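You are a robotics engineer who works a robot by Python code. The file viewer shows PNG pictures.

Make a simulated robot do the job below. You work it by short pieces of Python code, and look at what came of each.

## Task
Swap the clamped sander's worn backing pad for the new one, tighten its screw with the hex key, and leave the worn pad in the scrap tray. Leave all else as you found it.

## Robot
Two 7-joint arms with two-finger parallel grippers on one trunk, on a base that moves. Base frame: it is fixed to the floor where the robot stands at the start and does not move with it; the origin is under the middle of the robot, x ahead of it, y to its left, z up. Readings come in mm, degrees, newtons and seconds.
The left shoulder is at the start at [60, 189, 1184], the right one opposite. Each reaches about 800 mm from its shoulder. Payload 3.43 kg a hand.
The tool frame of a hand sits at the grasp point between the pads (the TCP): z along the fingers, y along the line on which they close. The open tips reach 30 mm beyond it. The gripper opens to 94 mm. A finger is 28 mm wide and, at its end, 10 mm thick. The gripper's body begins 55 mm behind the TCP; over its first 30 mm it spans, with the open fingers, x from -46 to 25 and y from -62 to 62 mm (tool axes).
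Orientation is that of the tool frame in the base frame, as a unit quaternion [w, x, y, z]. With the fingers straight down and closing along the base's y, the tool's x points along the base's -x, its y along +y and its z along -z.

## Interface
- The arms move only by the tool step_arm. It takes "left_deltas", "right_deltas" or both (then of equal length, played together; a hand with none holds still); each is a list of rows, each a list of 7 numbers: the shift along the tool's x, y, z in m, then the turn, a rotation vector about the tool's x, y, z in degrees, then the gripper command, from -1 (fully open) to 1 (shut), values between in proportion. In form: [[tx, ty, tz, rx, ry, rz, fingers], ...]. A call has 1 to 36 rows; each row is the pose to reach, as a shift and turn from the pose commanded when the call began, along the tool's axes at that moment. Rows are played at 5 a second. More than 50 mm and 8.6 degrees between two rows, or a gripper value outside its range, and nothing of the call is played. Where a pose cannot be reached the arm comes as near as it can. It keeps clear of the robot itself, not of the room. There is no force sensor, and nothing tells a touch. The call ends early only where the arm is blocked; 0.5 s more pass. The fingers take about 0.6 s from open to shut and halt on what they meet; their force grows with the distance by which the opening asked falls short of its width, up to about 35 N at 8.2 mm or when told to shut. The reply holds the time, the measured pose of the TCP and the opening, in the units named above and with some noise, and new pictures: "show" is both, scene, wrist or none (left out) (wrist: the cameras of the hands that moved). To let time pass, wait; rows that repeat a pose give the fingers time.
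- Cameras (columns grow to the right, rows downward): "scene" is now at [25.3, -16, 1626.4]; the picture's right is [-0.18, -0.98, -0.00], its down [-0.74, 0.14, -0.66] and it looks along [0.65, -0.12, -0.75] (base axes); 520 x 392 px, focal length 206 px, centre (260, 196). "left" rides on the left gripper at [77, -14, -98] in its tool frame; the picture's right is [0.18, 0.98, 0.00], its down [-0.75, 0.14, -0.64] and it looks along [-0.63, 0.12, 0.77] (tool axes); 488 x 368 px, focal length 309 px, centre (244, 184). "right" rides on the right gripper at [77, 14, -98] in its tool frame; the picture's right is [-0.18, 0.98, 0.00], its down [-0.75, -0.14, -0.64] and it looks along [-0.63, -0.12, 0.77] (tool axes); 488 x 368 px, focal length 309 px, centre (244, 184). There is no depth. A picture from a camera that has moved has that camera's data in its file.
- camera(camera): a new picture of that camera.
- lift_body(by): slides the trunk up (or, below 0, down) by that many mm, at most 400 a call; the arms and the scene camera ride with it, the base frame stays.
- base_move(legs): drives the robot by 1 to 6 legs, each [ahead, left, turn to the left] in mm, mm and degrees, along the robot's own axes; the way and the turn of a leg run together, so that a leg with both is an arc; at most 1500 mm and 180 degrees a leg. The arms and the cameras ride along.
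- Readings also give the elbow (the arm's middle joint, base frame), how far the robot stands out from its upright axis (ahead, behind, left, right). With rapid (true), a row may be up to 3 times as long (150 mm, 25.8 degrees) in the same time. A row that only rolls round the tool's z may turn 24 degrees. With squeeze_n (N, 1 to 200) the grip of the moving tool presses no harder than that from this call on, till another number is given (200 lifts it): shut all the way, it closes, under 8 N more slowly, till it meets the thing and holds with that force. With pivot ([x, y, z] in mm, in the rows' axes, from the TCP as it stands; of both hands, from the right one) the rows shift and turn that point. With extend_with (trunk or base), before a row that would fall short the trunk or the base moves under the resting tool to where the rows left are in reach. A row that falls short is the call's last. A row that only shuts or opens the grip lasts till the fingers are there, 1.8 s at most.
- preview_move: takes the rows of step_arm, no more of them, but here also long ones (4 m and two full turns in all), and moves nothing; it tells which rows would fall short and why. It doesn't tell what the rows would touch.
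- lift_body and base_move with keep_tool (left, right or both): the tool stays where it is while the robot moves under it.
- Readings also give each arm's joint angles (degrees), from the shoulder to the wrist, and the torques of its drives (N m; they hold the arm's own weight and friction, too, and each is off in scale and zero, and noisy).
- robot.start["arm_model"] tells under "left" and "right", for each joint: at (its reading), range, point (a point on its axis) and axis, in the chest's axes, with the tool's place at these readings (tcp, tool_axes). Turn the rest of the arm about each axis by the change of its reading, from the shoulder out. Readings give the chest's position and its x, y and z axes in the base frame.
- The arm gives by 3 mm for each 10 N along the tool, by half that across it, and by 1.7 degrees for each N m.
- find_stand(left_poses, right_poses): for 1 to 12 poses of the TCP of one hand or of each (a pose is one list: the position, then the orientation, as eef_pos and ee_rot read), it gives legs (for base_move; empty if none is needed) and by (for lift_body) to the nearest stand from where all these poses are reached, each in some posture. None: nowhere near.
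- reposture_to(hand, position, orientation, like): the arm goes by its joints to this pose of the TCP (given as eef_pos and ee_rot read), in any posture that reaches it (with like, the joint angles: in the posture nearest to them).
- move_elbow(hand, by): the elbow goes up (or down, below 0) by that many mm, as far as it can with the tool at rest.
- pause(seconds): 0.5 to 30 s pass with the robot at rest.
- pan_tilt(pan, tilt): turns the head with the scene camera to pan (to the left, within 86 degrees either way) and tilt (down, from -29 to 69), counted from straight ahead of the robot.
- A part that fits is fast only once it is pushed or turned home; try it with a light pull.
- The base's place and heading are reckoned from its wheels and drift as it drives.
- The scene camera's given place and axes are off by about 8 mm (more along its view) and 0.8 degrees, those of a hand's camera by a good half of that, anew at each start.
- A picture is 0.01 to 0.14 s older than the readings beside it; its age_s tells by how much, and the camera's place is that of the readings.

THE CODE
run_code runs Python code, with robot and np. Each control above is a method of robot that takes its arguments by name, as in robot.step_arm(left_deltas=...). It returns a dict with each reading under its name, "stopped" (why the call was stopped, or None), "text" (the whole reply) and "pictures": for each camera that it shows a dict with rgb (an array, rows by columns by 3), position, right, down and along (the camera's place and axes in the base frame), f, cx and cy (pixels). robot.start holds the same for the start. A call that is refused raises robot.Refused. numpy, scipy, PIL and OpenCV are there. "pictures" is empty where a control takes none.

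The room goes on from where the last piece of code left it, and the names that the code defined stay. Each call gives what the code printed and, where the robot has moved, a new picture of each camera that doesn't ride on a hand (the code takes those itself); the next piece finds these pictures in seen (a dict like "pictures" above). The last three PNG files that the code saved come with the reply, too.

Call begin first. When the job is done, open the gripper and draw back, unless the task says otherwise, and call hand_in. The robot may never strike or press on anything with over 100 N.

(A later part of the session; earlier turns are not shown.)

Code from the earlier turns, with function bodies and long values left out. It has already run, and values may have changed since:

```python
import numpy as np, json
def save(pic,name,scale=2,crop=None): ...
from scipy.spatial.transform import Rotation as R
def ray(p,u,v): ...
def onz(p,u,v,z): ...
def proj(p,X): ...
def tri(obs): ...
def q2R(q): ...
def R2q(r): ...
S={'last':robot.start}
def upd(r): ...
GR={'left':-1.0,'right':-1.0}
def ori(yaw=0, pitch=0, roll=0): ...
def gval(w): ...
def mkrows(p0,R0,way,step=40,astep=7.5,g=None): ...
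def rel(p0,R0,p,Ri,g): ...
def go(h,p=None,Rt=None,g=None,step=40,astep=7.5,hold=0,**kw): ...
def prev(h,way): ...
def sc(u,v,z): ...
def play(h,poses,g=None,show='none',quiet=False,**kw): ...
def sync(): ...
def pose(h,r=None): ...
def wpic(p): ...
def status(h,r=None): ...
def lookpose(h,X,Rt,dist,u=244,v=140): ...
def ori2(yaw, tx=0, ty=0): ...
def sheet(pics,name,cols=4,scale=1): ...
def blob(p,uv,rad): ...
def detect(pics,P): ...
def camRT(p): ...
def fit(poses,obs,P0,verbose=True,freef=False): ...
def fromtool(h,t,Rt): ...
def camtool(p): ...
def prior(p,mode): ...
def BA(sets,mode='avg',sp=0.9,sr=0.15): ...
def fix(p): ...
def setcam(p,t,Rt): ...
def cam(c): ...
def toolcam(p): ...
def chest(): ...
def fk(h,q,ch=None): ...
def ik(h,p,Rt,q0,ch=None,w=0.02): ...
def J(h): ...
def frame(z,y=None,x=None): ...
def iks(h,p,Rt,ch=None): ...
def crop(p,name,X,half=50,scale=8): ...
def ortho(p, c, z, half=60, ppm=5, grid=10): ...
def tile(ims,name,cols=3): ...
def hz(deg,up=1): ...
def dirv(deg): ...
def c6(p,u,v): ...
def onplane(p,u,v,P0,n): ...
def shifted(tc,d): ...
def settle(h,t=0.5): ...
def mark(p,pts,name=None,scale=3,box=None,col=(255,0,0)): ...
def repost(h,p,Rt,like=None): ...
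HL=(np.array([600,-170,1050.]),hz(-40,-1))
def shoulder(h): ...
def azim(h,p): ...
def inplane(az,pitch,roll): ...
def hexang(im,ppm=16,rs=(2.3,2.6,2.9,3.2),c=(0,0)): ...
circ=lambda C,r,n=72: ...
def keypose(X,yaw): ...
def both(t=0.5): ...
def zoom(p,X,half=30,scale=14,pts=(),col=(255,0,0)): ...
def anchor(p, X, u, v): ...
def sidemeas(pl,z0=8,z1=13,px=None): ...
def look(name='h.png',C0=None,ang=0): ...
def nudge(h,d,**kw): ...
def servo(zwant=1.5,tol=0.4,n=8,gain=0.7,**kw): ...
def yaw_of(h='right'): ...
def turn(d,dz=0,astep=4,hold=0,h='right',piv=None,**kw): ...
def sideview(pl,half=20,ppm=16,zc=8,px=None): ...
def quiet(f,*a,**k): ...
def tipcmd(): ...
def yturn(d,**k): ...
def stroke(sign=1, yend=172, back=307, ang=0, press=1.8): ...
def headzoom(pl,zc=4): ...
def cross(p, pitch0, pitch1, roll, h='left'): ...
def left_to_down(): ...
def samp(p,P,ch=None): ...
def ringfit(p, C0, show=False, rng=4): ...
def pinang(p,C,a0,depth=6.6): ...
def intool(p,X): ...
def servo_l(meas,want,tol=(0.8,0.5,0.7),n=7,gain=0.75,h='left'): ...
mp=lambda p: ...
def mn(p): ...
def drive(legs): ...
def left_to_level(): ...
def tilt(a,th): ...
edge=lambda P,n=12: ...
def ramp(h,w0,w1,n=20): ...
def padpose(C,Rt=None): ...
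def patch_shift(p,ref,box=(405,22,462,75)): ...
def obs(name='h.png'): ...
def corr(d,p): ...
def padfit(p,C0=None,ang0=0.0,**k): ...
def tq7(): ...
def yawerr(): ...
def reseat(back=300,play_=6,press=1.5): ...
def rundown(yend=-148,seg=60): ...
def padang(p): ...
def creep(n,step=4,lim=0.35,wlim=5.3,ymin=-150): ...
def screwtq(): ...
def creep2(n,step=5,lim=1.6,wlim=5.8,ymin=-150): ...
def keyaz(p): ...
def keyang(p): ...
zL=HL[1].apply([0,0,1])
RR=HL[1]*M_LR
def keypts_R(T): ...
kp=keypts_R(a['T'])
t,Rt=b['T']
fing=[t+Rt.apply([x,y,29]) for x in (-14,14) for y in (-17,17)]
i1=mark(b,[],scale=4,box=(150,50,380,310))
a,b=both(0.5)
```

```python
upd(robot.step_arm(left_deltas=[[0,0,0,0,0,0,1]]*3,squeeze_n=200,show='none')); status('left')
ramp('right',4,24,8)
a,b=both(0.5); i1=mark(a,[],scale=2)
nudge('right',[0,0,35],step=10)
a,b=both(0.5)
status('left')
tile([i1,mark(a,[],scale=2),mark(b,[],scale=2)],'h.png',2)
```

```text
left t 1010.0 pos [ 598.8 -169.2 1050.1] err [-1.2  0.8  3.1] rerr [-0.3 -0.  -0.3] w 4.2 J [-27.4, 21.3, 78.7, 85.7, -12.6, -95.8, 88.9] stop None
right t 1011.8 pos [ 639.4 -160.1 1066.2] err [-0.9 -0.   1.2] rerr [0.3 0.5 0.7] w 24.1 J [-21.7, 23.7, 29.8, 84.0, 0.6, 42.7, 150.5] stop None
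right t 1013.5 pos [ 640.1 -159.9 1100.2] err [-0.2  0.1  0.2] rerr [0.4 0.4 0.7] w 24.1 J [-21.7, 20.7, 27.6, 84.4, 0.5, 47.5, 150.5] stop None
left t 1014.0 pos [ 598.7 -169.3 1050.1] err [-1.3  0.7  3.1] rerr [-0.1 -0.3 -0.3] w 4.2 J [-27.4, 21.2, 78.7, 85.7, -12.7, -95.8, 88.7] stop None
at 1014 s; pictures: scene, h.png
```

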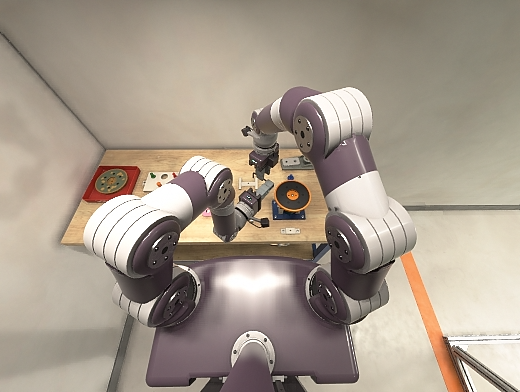

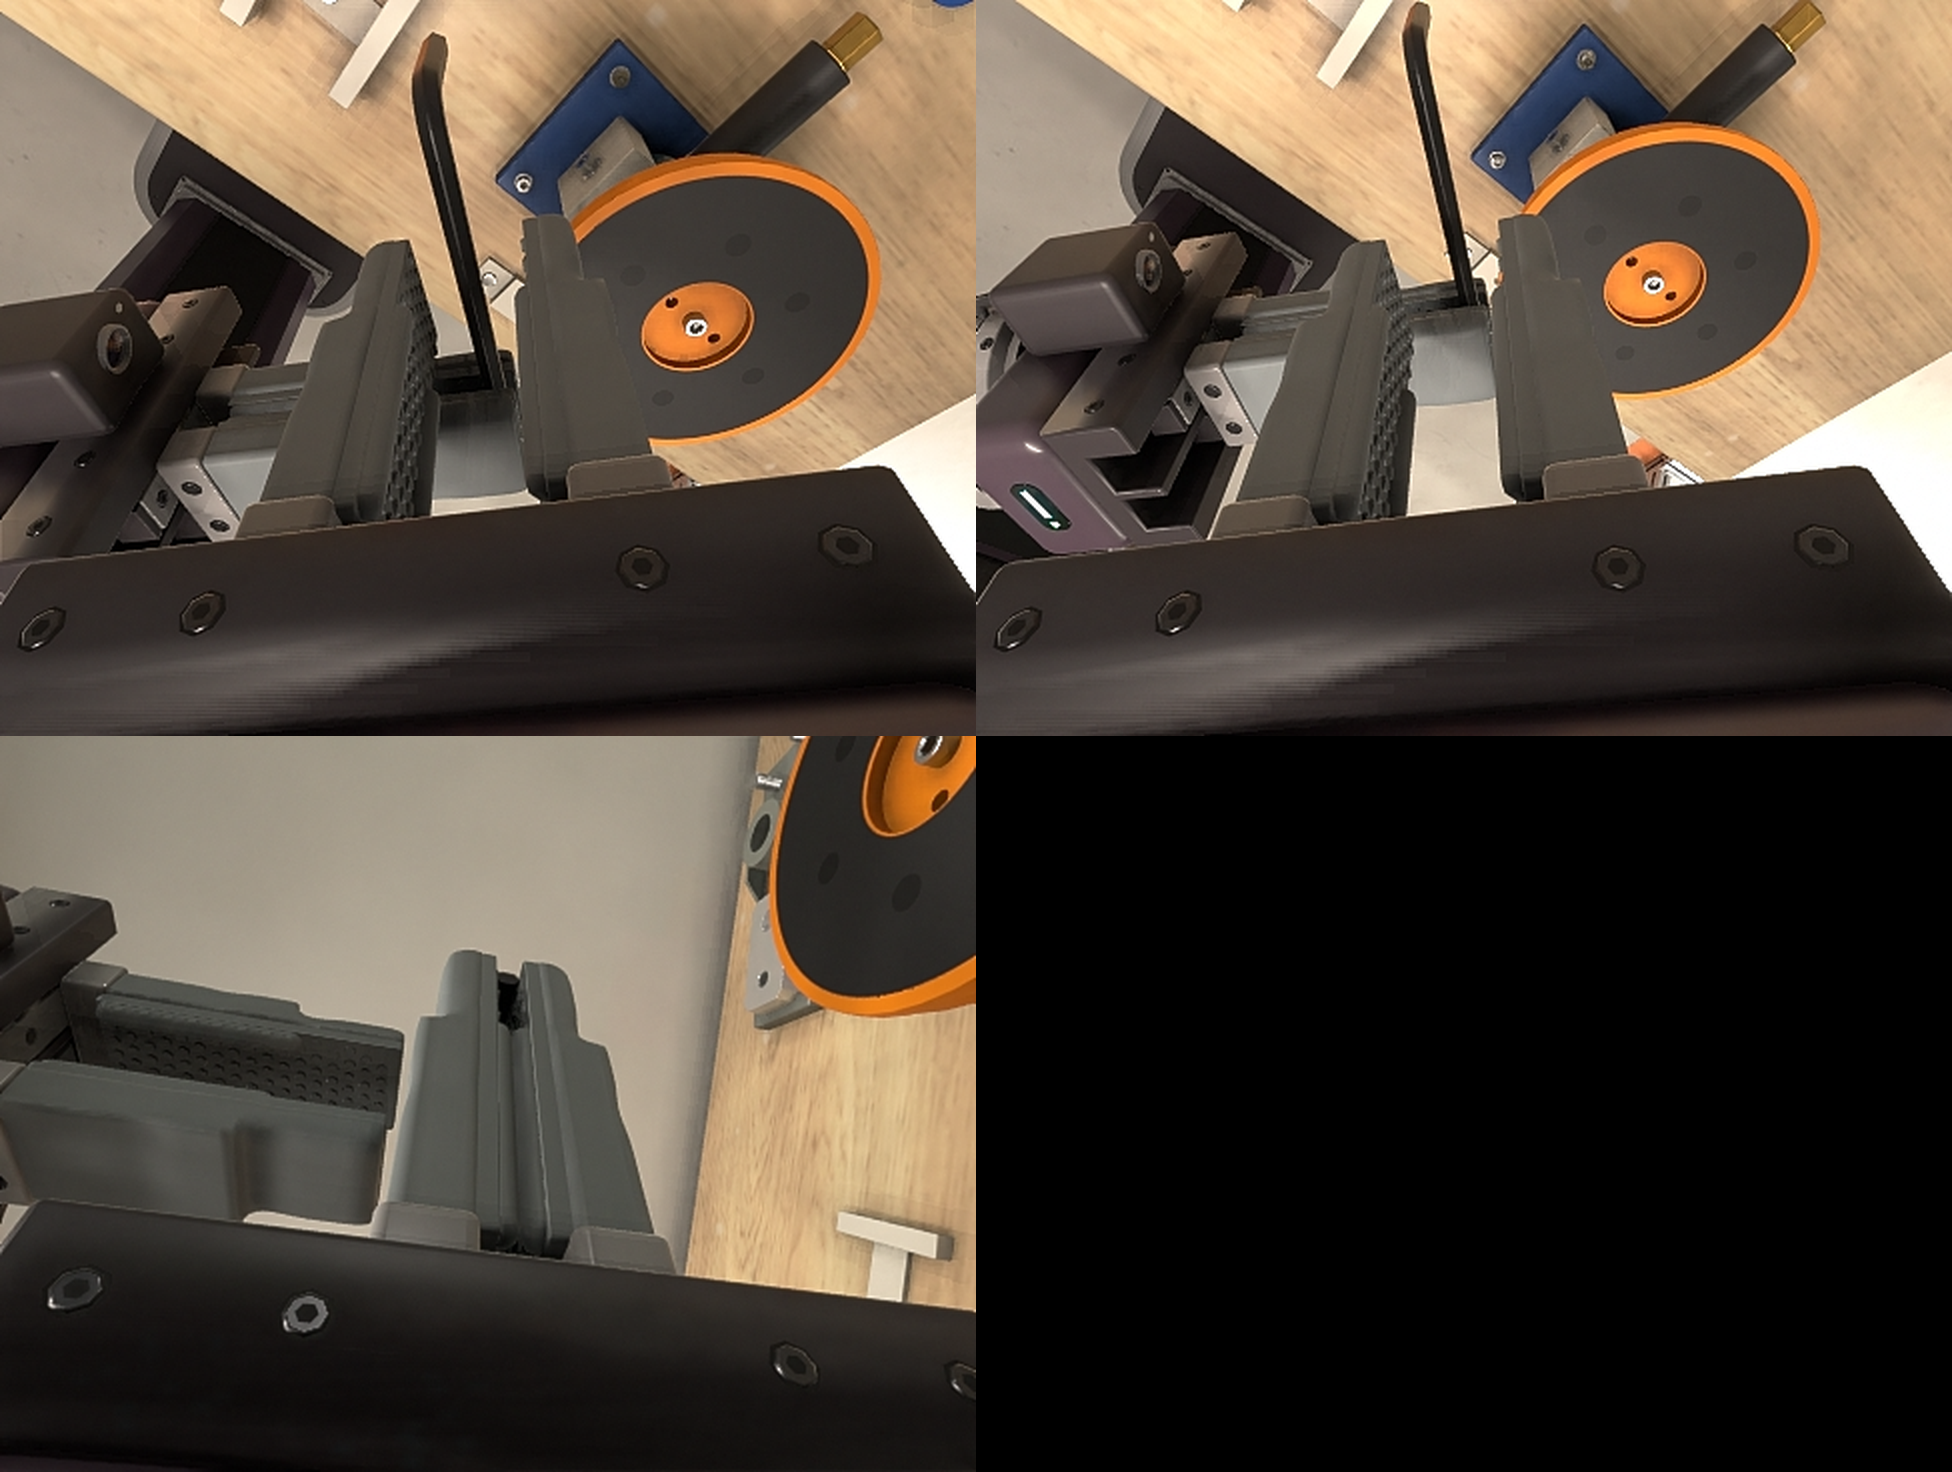

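```python
go('right',[650,-220,1105.],RR)
go('right',[650,-300,1095.],ori(-60))
go('right',[660,-400,1080.],ori(0))
status('left')
p=np.array([710,-70,1040.]); az=azim('left',p); print(az)
r=prev('left',[(p+[0,0,10],inplane(az,90,90)),(p,inplane(az,45,90))])
```

```text
right t 1014.9 pos [ 652.8 -220.3 1105.5] err [ 2.8 -0.3  0.5] rerr [0.6 0.4 0.6] w 24.1 J [-13.2, 19.1, 27.6, 85.7, 0.7, 47.9, 141.9] stop None
right t 1017.3 pos [ 649.8 -299.9 1095.1] err [-0.2  0.1  0.1] rerr [0.1 0.5 0.8] w 24.1 J [-2.2, 17.5, 29.4, 88.7, 0.2, 44.8, 61.2] stop None
right t 1019.4 pos [ 663.5 -400.8 1081.3] err [ 3.5 -0.8  1.3] rerr [0.2 0.6 0.5] w 24.1 J [11.4, 23.0, 28.3, 83.7, 0.0, 45.5, -12.1] stop None
left t 1019.4 pos [ 599.  -170.5 1048.7] err [-1.  -0.5  1.7] rerr [ 0.  -0.1 -0.3] w 4.2 J [-27.4, 21.2, 78.7, 85.7, -12.6, -95.8, 88.7] stop None
-15.971959271659546
every row is in reach
at 1019 s; pictures: scene
```

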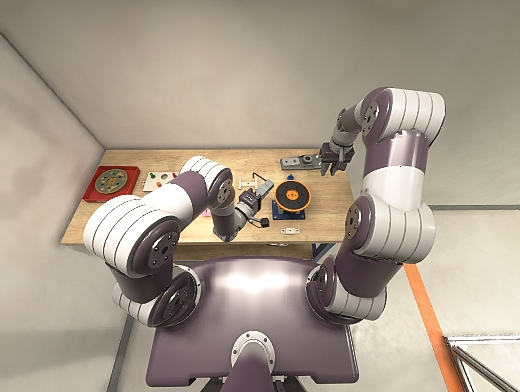

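```python
S['fail']=False
print(inplane(az,0,0).as_matrix().round(2), inplane(az,0,90).as_matrix().round(2), ori(-90).as_matrix().round(2))
go('left',p+[0,0,10],inplane(az,90,90),step=25,astep=5)
go('left',p,inplane(az,45,90),step=25,astep=5)
ok=cross(p,45,0,90); print(ok)
r=prev('left',[(np.array([760,-60,960.]),ori(-90)),(np.array([772,-57,841.]),ori(-90))])
```

```text
[[-1.   0.3  0. ]
 [ 0.3  1.   0. ]
 [ 0.   0.  -1. ]] [[-0.3 -1.   0. ]
 [-1.   0.3  0. ]
 [-0.   0.  -1. ]] [[-0.  1.  0.]
 [ 1.  0.  0.]
 [ 0.  0. -1.]]
left t 1021.1 pos [ 706.7  -70.4 1051.8] err [-3.3 -0.4  1.8] rerr [ 0.1 -0.1 -0.3] w 4.2 J [-16.2, 26.0, 72.6, 78.8, 0.1, -87.6, 89.9] stop None
left t 1023.2 pos [ 708.4  -70.4 1041.6] err [-1.6 -0.4  1.6] rerr [ 0.2 -0.1 -0.2] w 4.2 J [-16.2, 13.8, 51.3, 92.9, 0.7, -23.1, 89.4] stop None
left t 1025.2 pos [ 708.8  -70.6 1042.1] err [-1.2 -0.6  2.1] rerr [ 0.1 -0.1  0. ] w 4.2 J [-16.2, 36.8, 25.4, 70.4, -0.2, 47.2, 90.4] stop None
daz 0
True
every row is in reach
at 1025 s; pictures: scene
```

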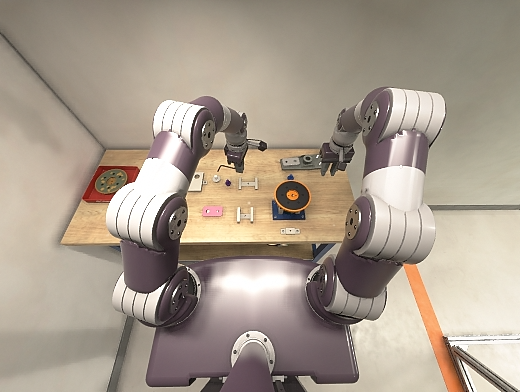

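```python
go('left',p,inplane(az,0,0),astep=6)
go('left',[750,-60,990.],ori(-90),step=25,astep=6)
go('left',[772,-57,930.],ori(-90),step=20)
b=settle('left')
rails=[[x,y,810.5] for x in (755,825) for y in (-48.8,-60.6,-131.8,-143.7)]+[[790,-96.5,810]]
mark(b,rails,'z.png',scale=3)
PL1=b
```

```text
left t 1028.7 pos [ 708.5  -70.4 1041.7] err [-1.5 -0.4  1.7] rerr [ 0.1 -0.1 -0.3] w 4.2 J [-16.1, 37.0, 25.2, 70.4, -0.2, 47.2, 0.3] stop None
left t 1031.8 pos [749.2 -61.7 993.2] err [-0.8 -1.7  3.2] rerr [ 0.1 -0.5 -0.3] w 4.2 J [-13.9, 50.2, 21.9, 59.4, -0.4, 47.9, -76.0] stop None
left t 1033.0 pos [771.7 -58.6 931.4] err [-0.3 -1.6  1.4] rerr [-0.2 -0.3 -0.2] w 4.2 J [-12.9, 64.4, 18.3, 48.5, 0.2, 48.3, -77.3] stop None
at 1033 s; pictures: scene, z.png
```

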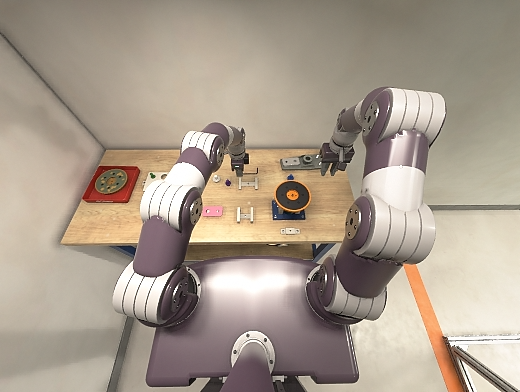

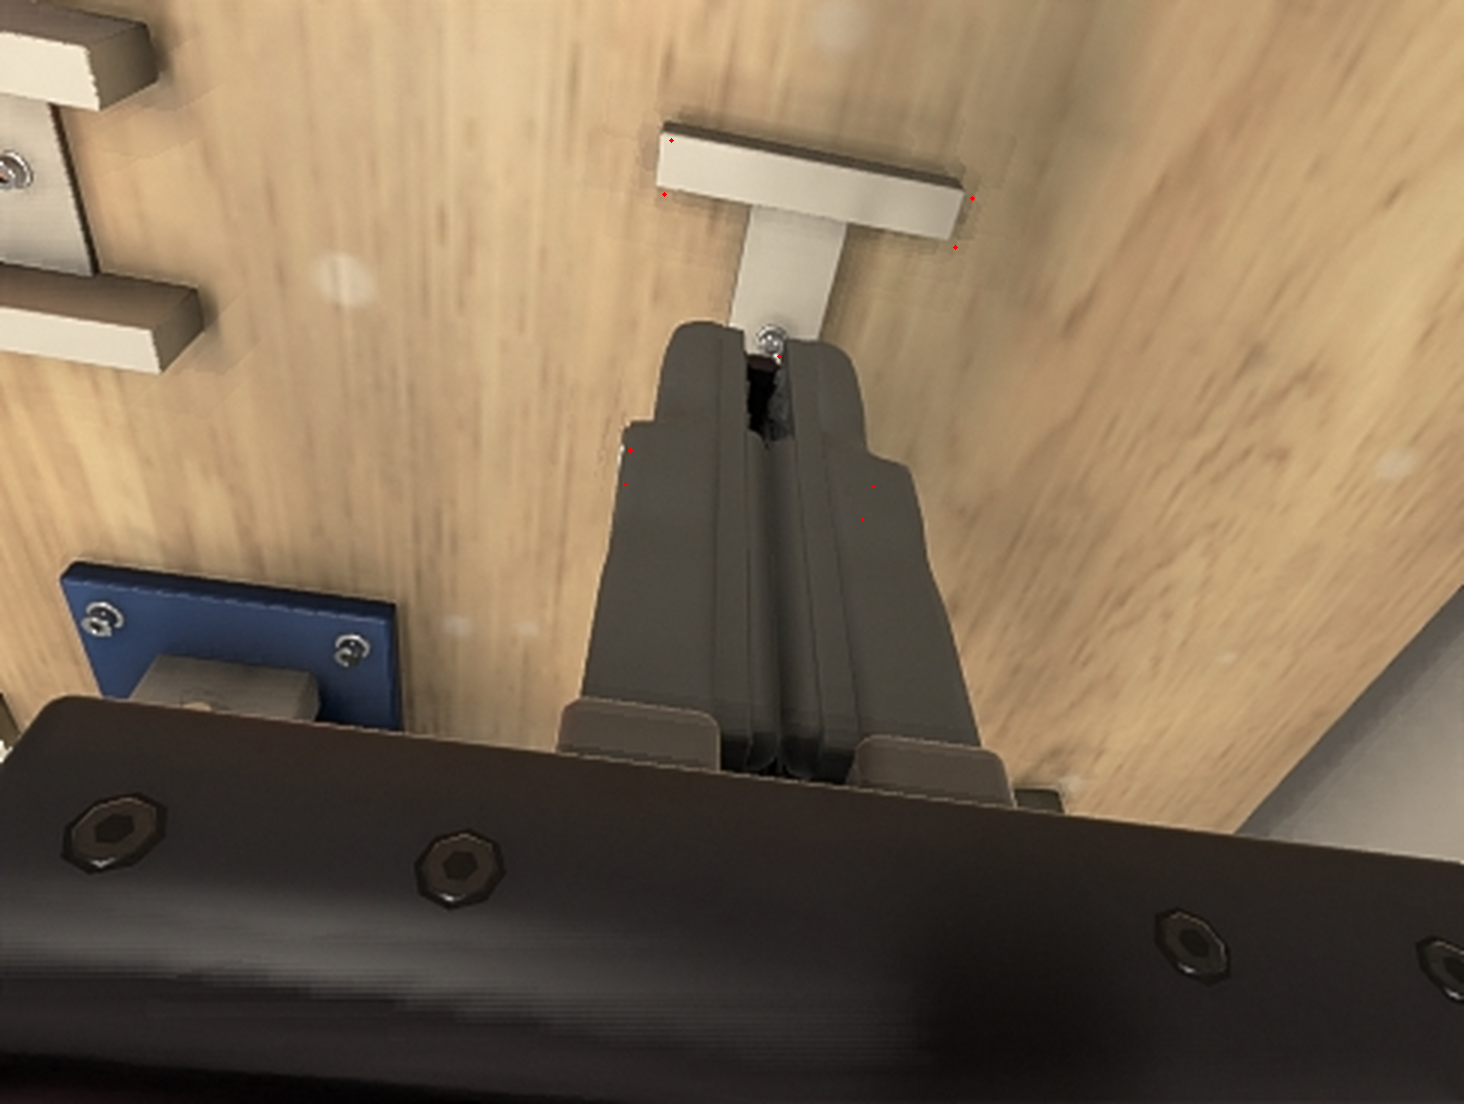

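```python
import inspect
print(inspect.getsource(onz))
for uv,X in (((661,133),(755,-48.8)),((963,189),(825,-48.8)),((657,185),(755,-60.6)),((948,238),(825,-60.6))):
    q=onz(PL1,np.array(uv)/3,810.5); print(q.round(1),(q[:2]-X).round(1))
r=prev('right',[(np.array([740,-330,1040.]),ori(45)),(np.array([790,-265,990.]),ori(90))])
```

```text
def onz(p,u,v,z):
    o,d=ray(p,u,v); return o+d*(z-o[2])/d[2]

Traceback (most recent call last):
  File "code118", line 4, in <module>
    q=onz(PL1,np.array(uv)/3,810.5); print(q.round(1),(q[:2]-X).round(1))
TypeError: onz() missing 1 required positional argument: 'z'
at 1033 s; pictures: none, as the robot has not moved
```

```python
for uv,X in (((661,133),(755,-48.8)),((963,189),(825,-48.8)),((657,185),(755,-60.6)),((948,238),(825,-60.6))):
    q=onz(PL1,uv[0]/3,uv[1]/3,810.5); print(q.round(1),(q[:2]-X).round(1))
r=prev('right',[(np.array([740,-330,1040.]),ori(45)),(np.array([790,-265,990.]),ori(90))])
```

```text
[752.6 -47.7 810.5] [-2.4  1.1]
[822.3 -47.3 810.5] [-2.7  1.5]
[753.2 -59.  810.5] [-1.8  1.6]
[822.7 -58.8 810.5] [-2.3  1.8]
every row is in reach
at 1033 s; pictures: scene
```

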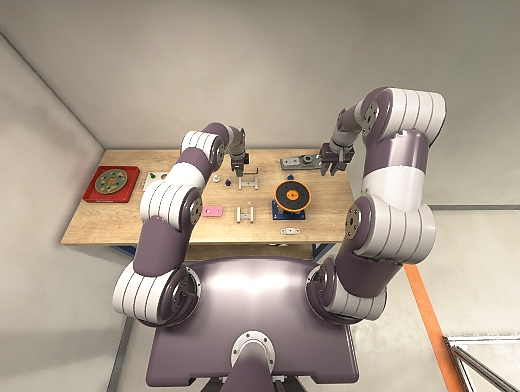

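```python
go('right',[740,-330,1050.],ori(45),g=gval(70))
go('right',[790,-265,1000.],ori(90))
go('left',[772.5,-57.5,868.],ori(-90),step=15)
a,b=both(0.6)
def keypts_L(T):
    t,Rt=T
    return [t+Rt.apply(v) for v in ([-82,34,23],[-82,0,23],[11,0,24])]
off=np.array([-2.3,1.5,0])
rails2=[np.array(x)+off for x in rails]
kp=keypts_L(b['T']); print(np.round(kp,1))
mark(a,rails2+kp,'r.png',scale=3.5)
mark(b,rails2+kp,'z.png',scale=2)
```

```text
right t 1035.1 pos [ 739.  -328.7 1049.8] err [-1.   1.3 -0.2] rerr [0.  0.4 0.5] w 70.2 J [1.4, 39.6, 22.6, 67.3, -0.1, 50.8, -47.1] stop None
right t 1036.9 pos [ 790.6 -262.4  997.8] err [ 0.6  2.6 -2.2] rerr [-0.1  0.2  0.3] w 70.2 J [-5.7, 60.6, 14.0, 50.6, -0.2, 55.0, -85.0] stop None
left t 1038.5 pos [772.5 -58.4 870.3] err [-0.  -0.9  2.3] rerr [-0.2 -0.3 -0.2] w 4.2 J [-12.8, 77.2, 15.8, 40.3, 0.2, 46.2, -77.4] stop None
[[ 806.4 -140.8  848.5]
 [ 772.4 -140.6  848.3]
 [ 772.9  -47.6  846.9]]
at 1039 s; pictures: scene, r.png, z.png
```

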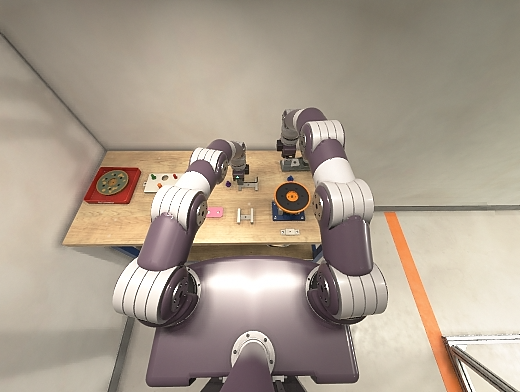

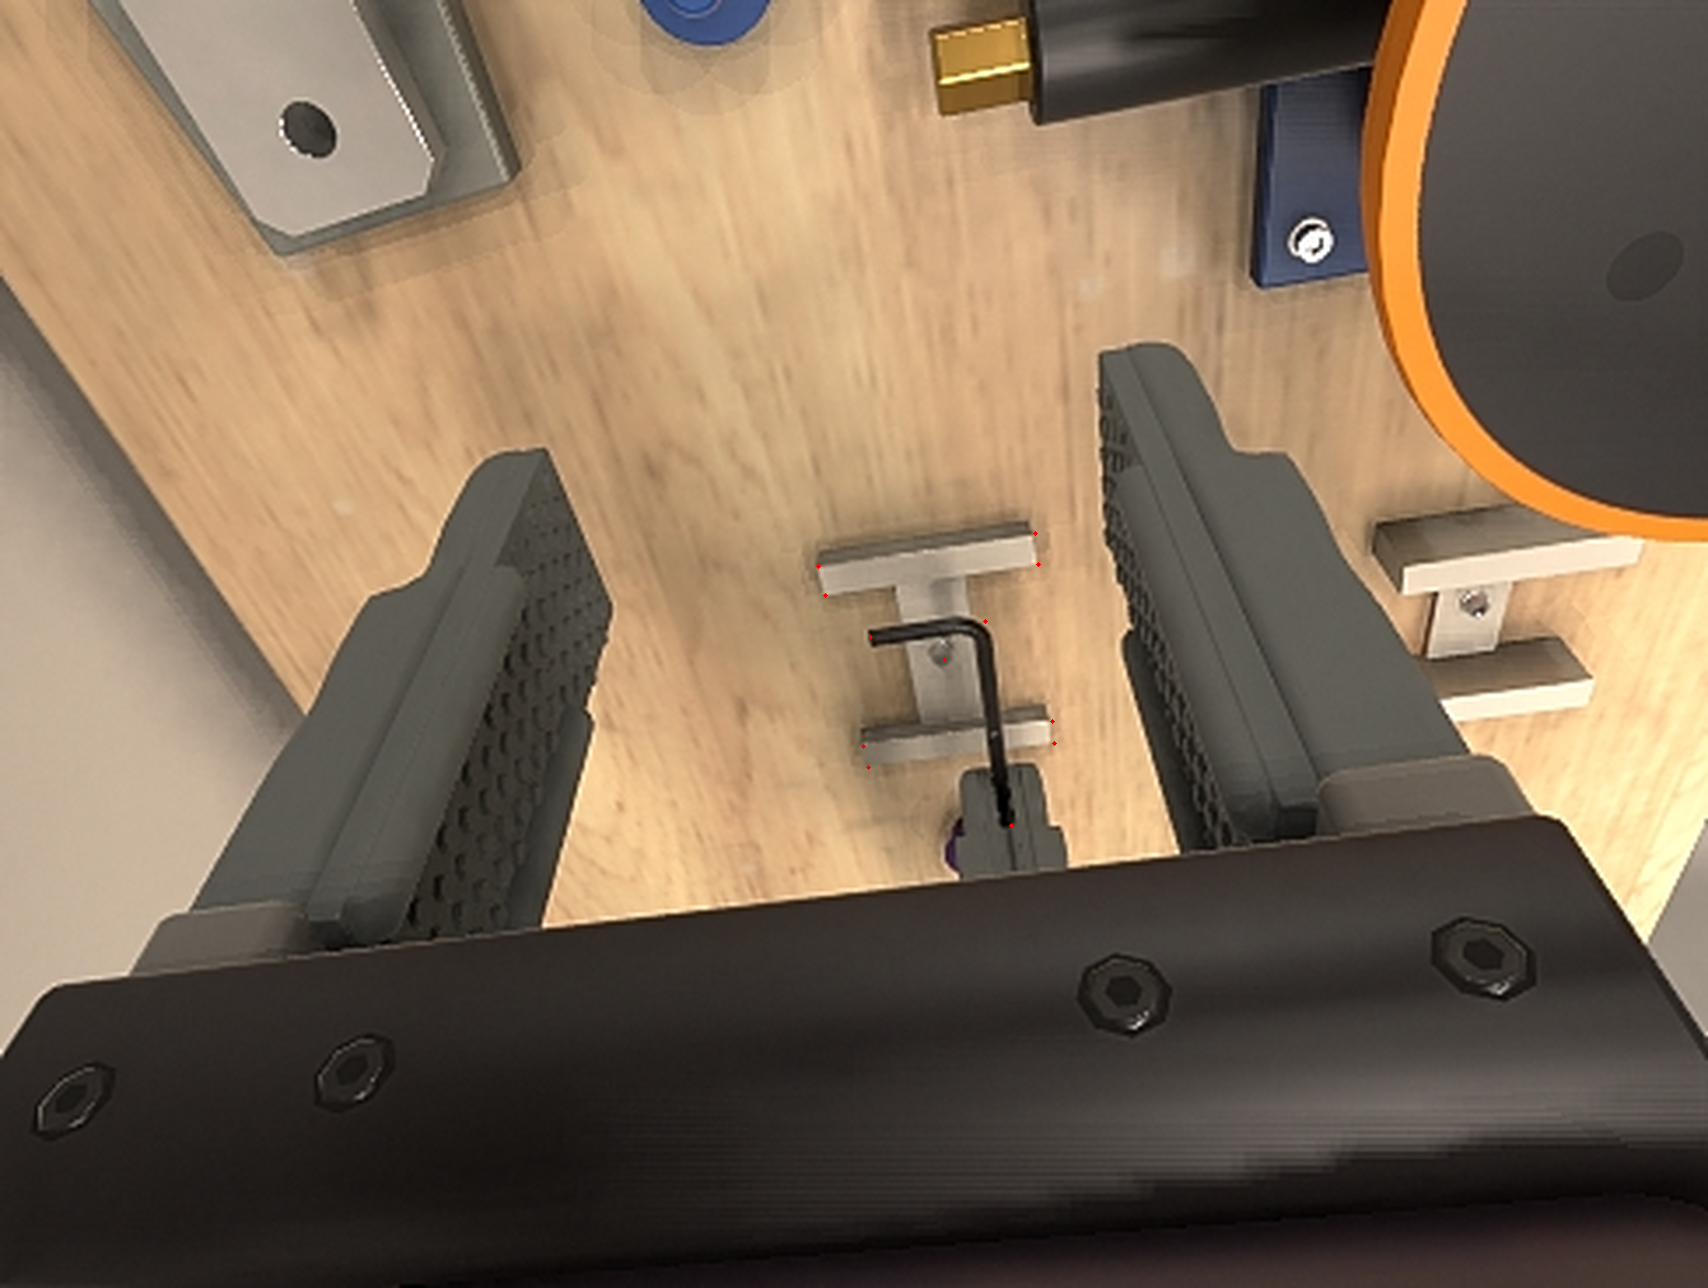

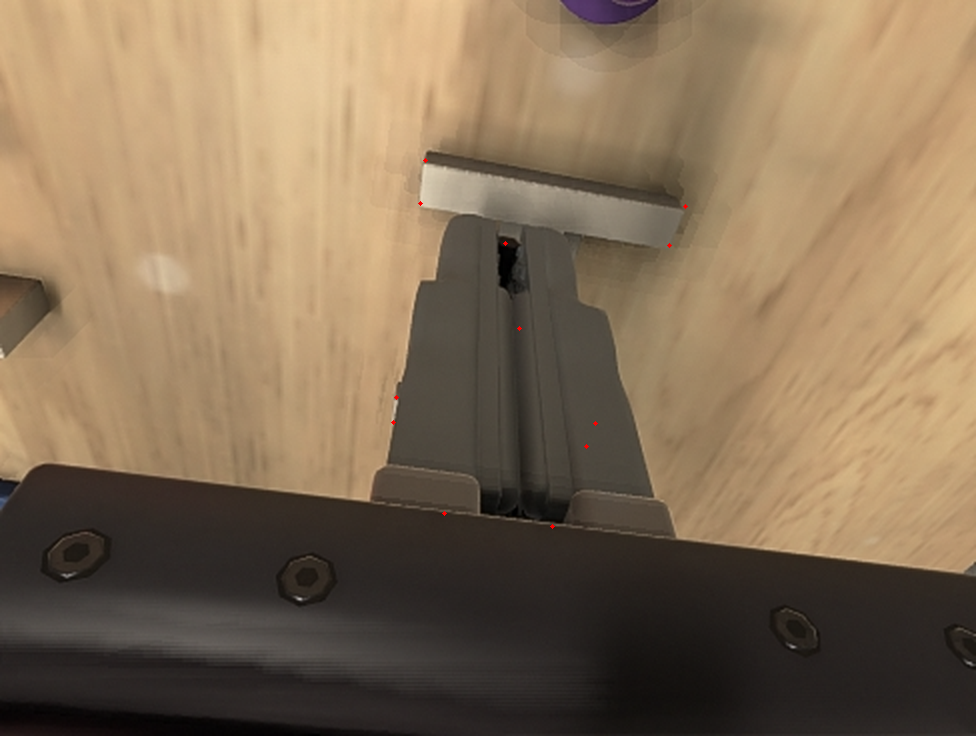

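```python
RP=R.from_euler('x',2.5,degrees=True)*ori(-90)
go('left',[772.3,-57,848.],RP,step=8)
a,b=both(0.5)
print(np.round(keypts_L(b['T']),1))
i1=mark(a,rails2,scale=7,box=(215,135,325,255))
go('left',[772.3,-57,840.],RP,step=3)
a,b=both(0.5); status('left')
print(np.round(keypts_L(b['T']),1))
i2=mark(a,rails2,scale=7,box=(215,135,325,255))
tile([i1,i2],'r.png',2)
mark(b,rails2,'z.png',scale=5,box=(170,60,380,220))
```

```text
left t 1040.2 pos [772.3 -58.  849.4] err [-0.  -1.   1.4] rerr [-0.1 -0.4 -0.4] w 4.2 J [-13.8, 82.2, 13.9, 36.9, -3.4, 47.1, -73.9] stop None
[[ 805.7 -139.   823.7]
 [ 771.7 -138.8  823.6]
 [ 772.2  -45.8  826.3]]
left t 1041.7 pos [770.2 -57.5 841.7] err [-2.1 -0.5  1.7] rerr [ 0.  -0.2 -0.3] w 4.2 J [-13.8, 84.5, 12.9, 35.3, -3.4, 47.6, -73.9] stop None
left t 1042.2 pos [771.  -58.1 842.1] err [-1.3 -1.1  2.1] rerr [-0.2 -0.3 -0.4] w 4.2 J [-13.9, 84.3, 13.0, 35.4, -3.4, 47.5, -73.9] stop None
[[ 805.4 -139.7  816.9]
 [ 771.4 -139.6  816.7]
 [ 771.8  -46.6  819.5]]
at 1042 s; pictures: scene, r.png, z.png
```

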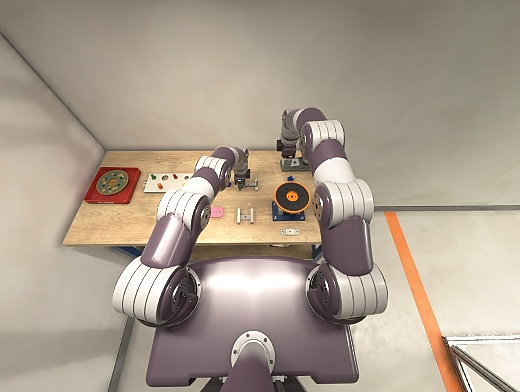

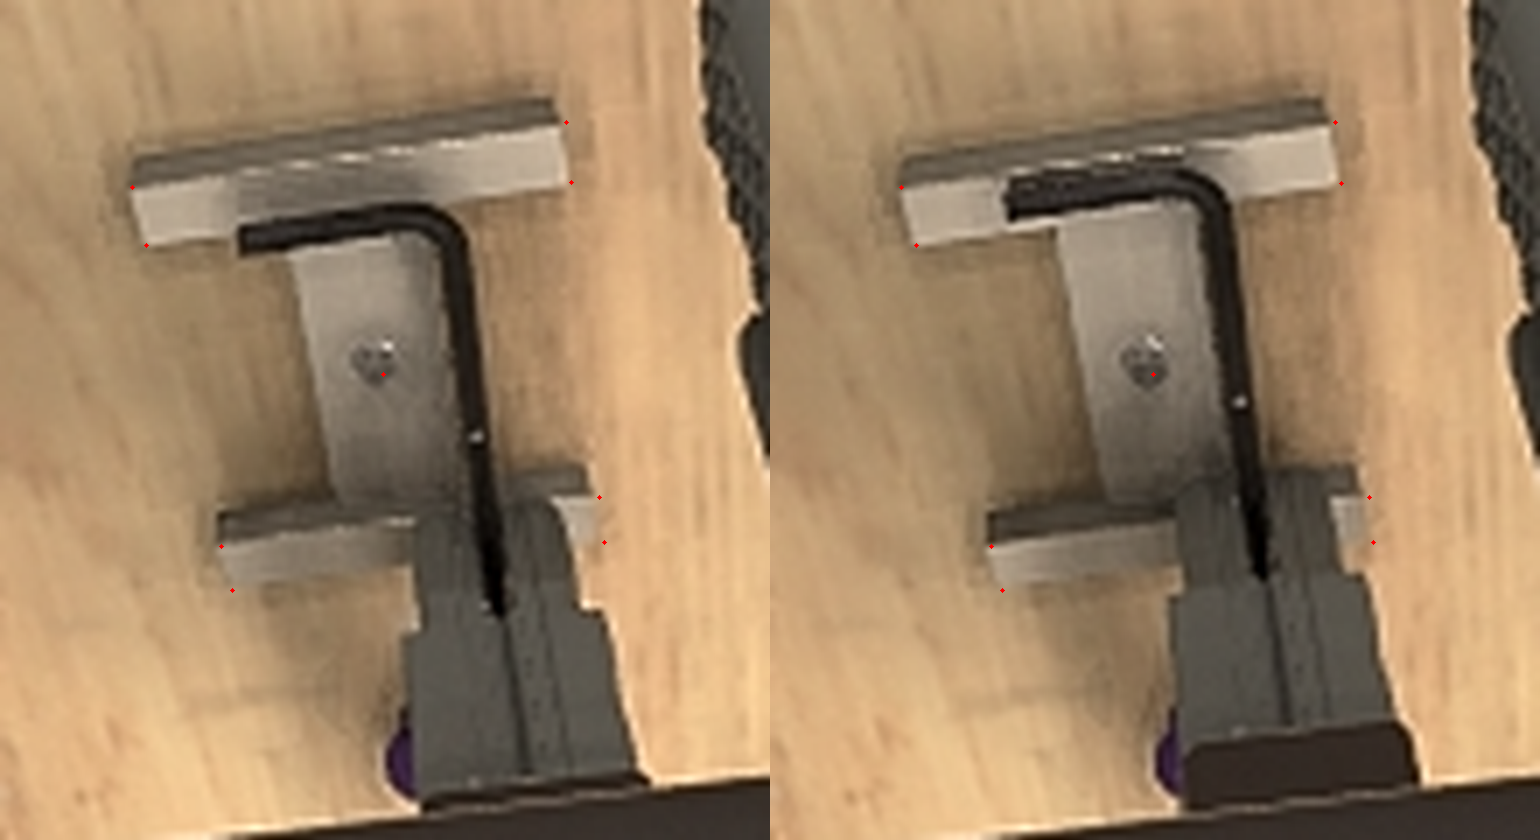

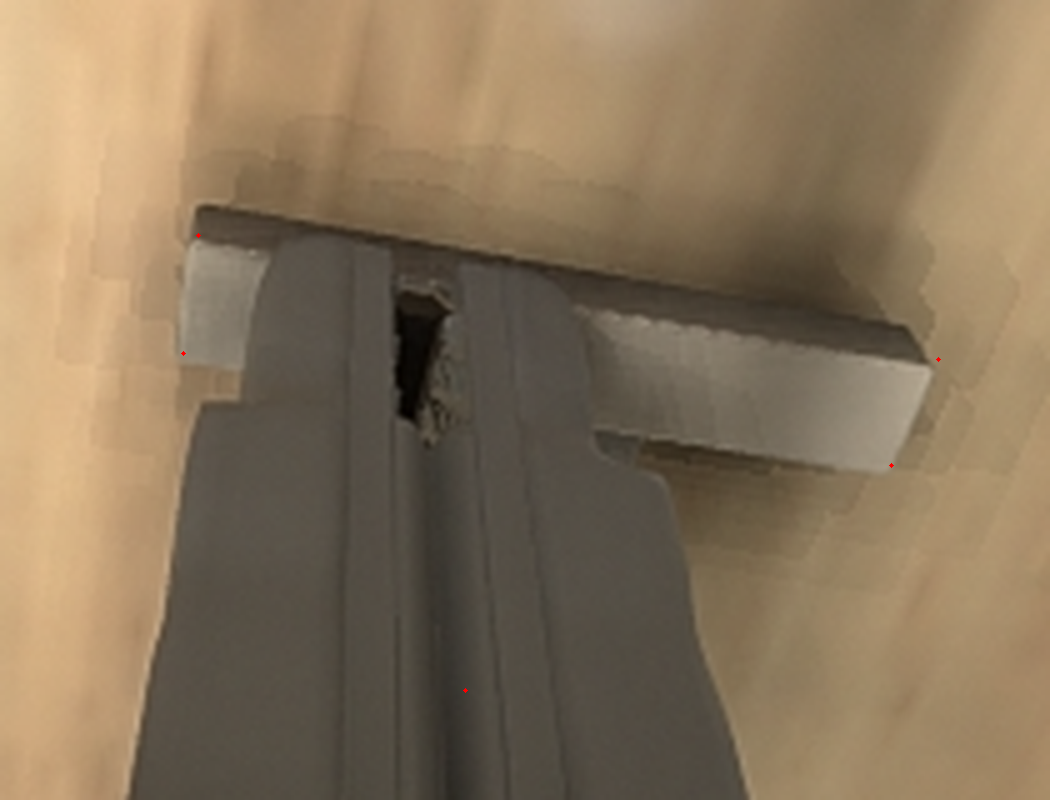

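```python
go('left',[773,-56.5,837.3],RP,step=1.5)
a,b=both(0.5); status('left')
print(np.round(keypts_L(b['T']),1))
i1=mark(a,rails2,scale=7,box=(215,135,325,255))
ramp('left',1,12,12)
a,b=both(0.5)
i2=mark(a,rails2,scale=7,box=(215,135,325,255))
tile([i1,i2],'r.png',2)
mark(b,rails2,'z.png',scale=5,box=(170,60,380,220))
```

```text
left t 1042.7 pos [772.  -58.1 841.4] err [-1.  -1.6  4.1] rerr [-0.2 -0.2 -0.4] w 4.2 J [-13.8, 84.8, 12.7, 35.0, -3.3, 47.7, -74.1] stop None
left t 1043.2 pos [772.  -58.1 841.4] err [-1.  -1.6  4.1] rerr [-0.2 -0.3 -0.4] w 4.2 J [-13.7, 84.9, 12.7, 34.9, -3.2, 47.7, -74.1] stop None
[[ 805.7 -139.4  815.1]
 [ 771.7 -139.2  814.9]
 [ 772.2  -46.3  817.6]]
left t 1046.0 pos [772.9 -57.1 840.8] err [-0.1 -0.6  3.5] rerr [ 0.1 -0.1 -0.4] w 12.0 J [-13.8, 85.4, 12.2, 34.5, -3.5, 48.2, -74.0] stop None
at 1047 s; pictures: scene, r.png, z.png
```

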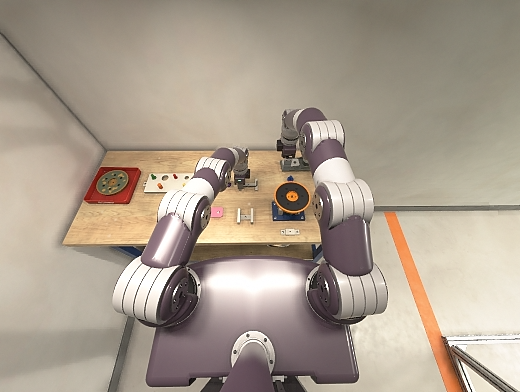

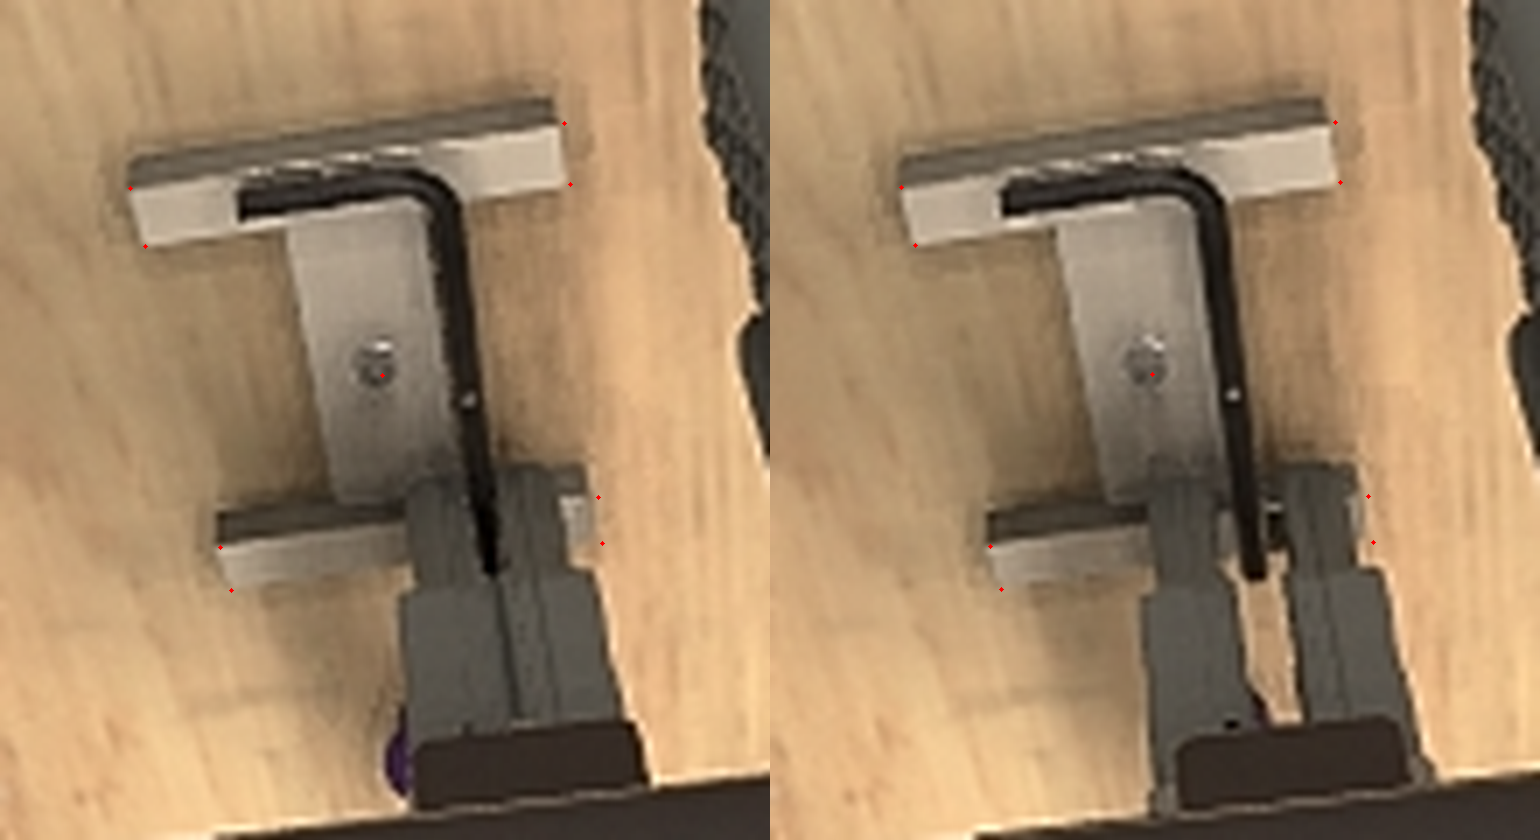

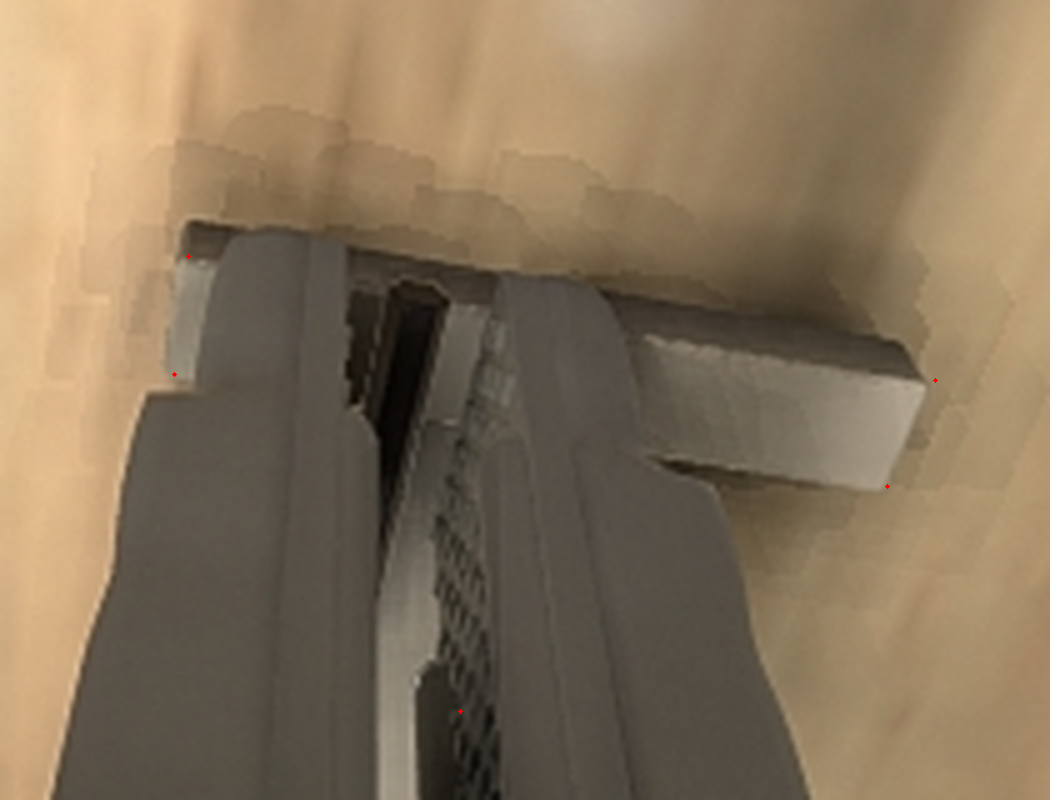

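```python
go('left',[772.5,-56.8,856],RP,step=4)
go('left',[772,-57,930.],ori(-90),step=20,g=gval(70))
a,b=both(0.6)
orig=[np.array(v)+off for v in ([774.6,-48.2,813.3],[774.6,-141.3,813.3],[808.6,-141.3,813.3])]
mark(a,rails2+orig,'r.png',scale=7,box=(215,135,325,255))
mark(b,rails2+orig,'z.png',scale=3)
```

```text
left t 1047.8 pos [772.6 -58.7 857.6] err [ 0.1 -1.9  1.6] rerr [ 0.  -0.2 -0.2] w 12.1 J [-13.8, 81.0, 14.0, 37.7, -3.4, 47.6, -73.9] stop None
left t 1049.0 pos [774.4 -57.5 930.6] err [ 2.4 -0.5  0.6] rerr [-0.2 -0.1 -0.4] w 70.2 J [-12.8, 66.8, 17.3, 47.0, 0.2, 48.6, -77.4] stop None
at 1050 s; pictures: scene, r.png, z.png
```

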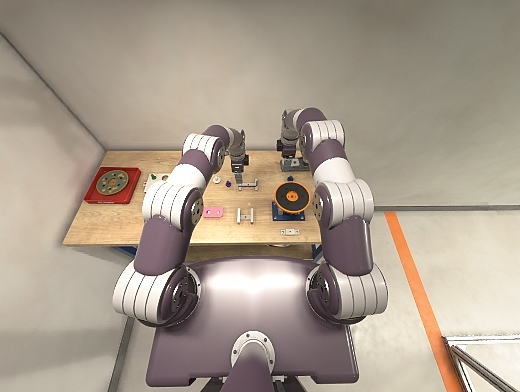

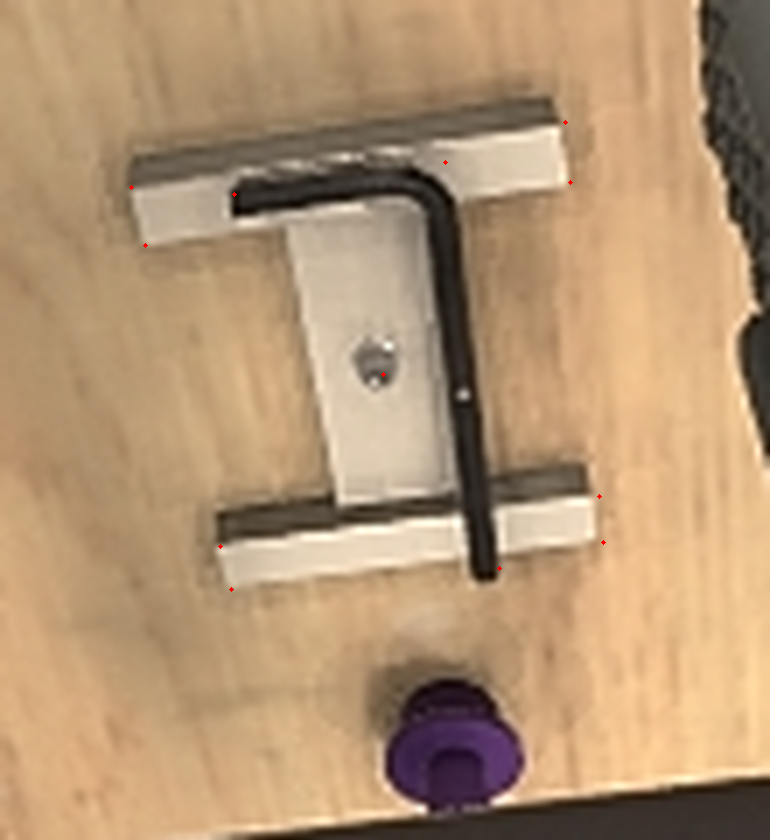

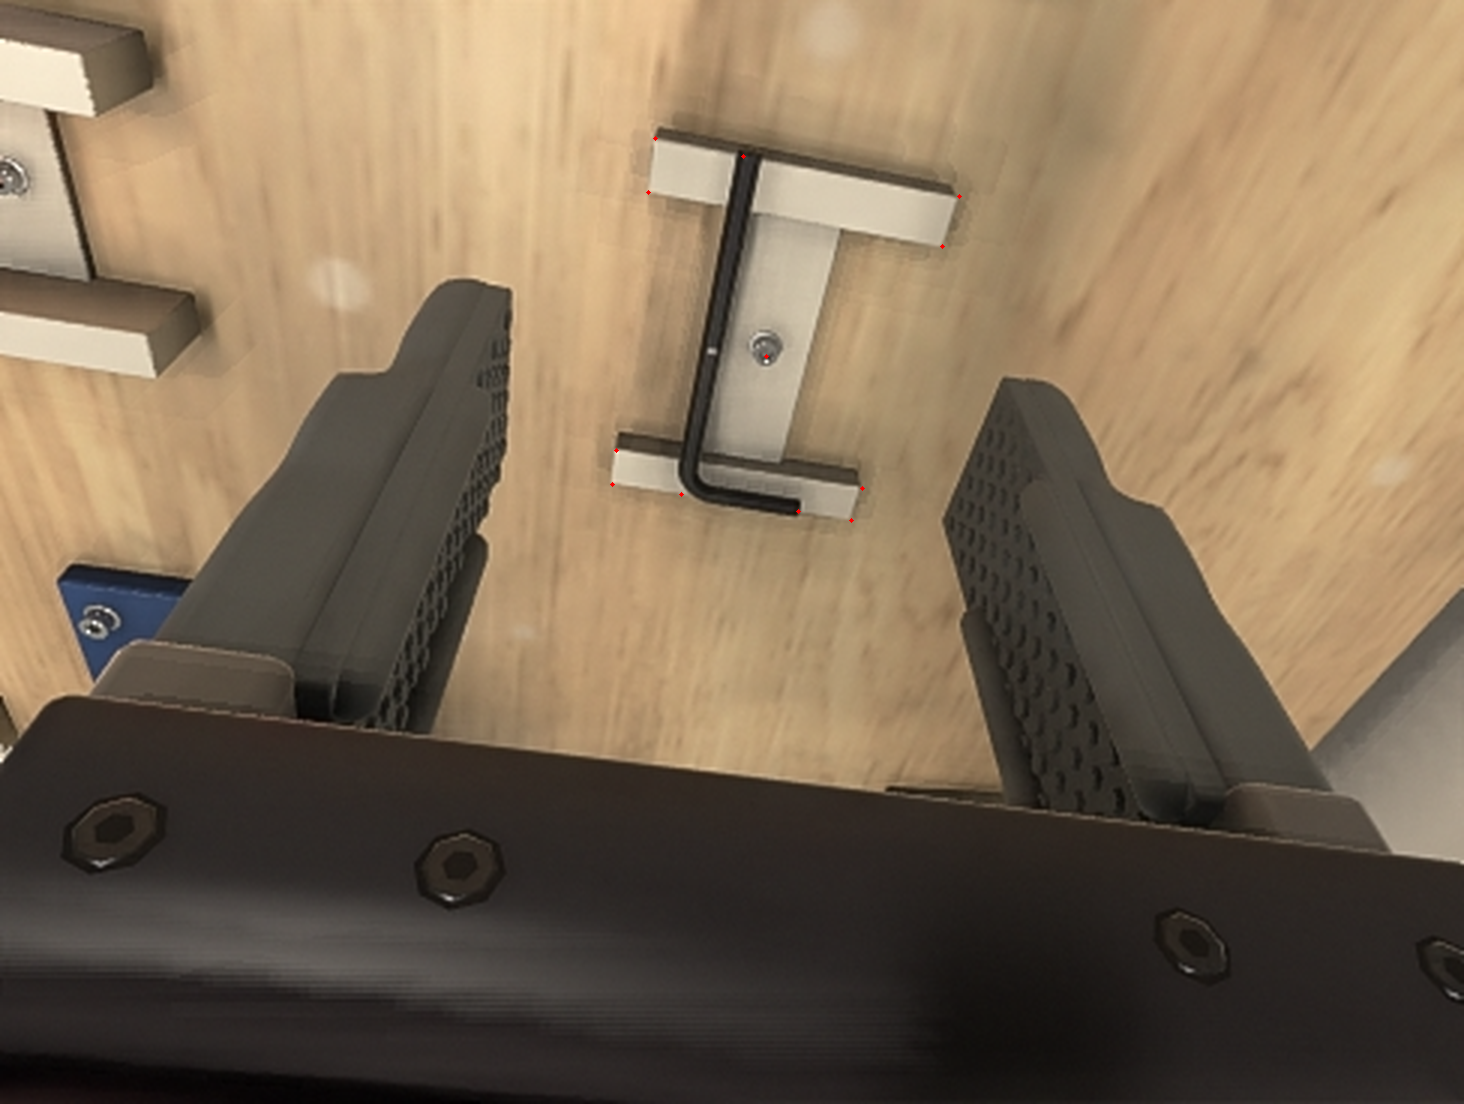

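```python
go('left',[720,-20,1030.],ori(-60),g=-1)
go('left',[560,150,1090.],ori(0))
go('right',[740,-320,1050.],ori(45),g=-1)
go('right',[660,-290,1050.],ori(0))
a=settle('right')
mark(a,[],'r.png',scale=3)
r=prev('right',[(np.array([520,-480,1090.]),ori(0))])
```

```text
left t 1050.9 pos [ 721.9  -21.3 1033. ] err [ 1.9 -1.3  3. ] rerr [-0.5 -0.2 -0.3] w 94.0 J [-9.8, 39.2, 25.8, 69.8, 0.4, 44.9, -50.5] stop None
left t 1053.1 pos [ 559.6  149.9 1092. ] err [-0.4 -0.1  2. ] rerr [-0.1  0.  -0.3] w 94.0 J [16.1, 3.6, 36.2, 106.5, 0.2, 33.6, -16.3] stop None
right t 1054.8 pos [ 739.2 -319.  1049.5] err [-0.8  1.  -0.5] rerr [0.2 0.2 0.5] w 93.8 J [0.3, 41.5, 21.1, 68.2, 0.2, 49.2, -46.2] stop None
right t 1057.0 pos [ 661.4 -288.3 1050.1] err [1.4 1.7 0.1] rerr [-0.1  0.2  0.8] w 93.8 J [-3.8, 26.2, 28.8, 87.4, -0.1, 37.8, 2.8] stop None
every row is in reach
at 1058 s; pictures: scene, r.png
```

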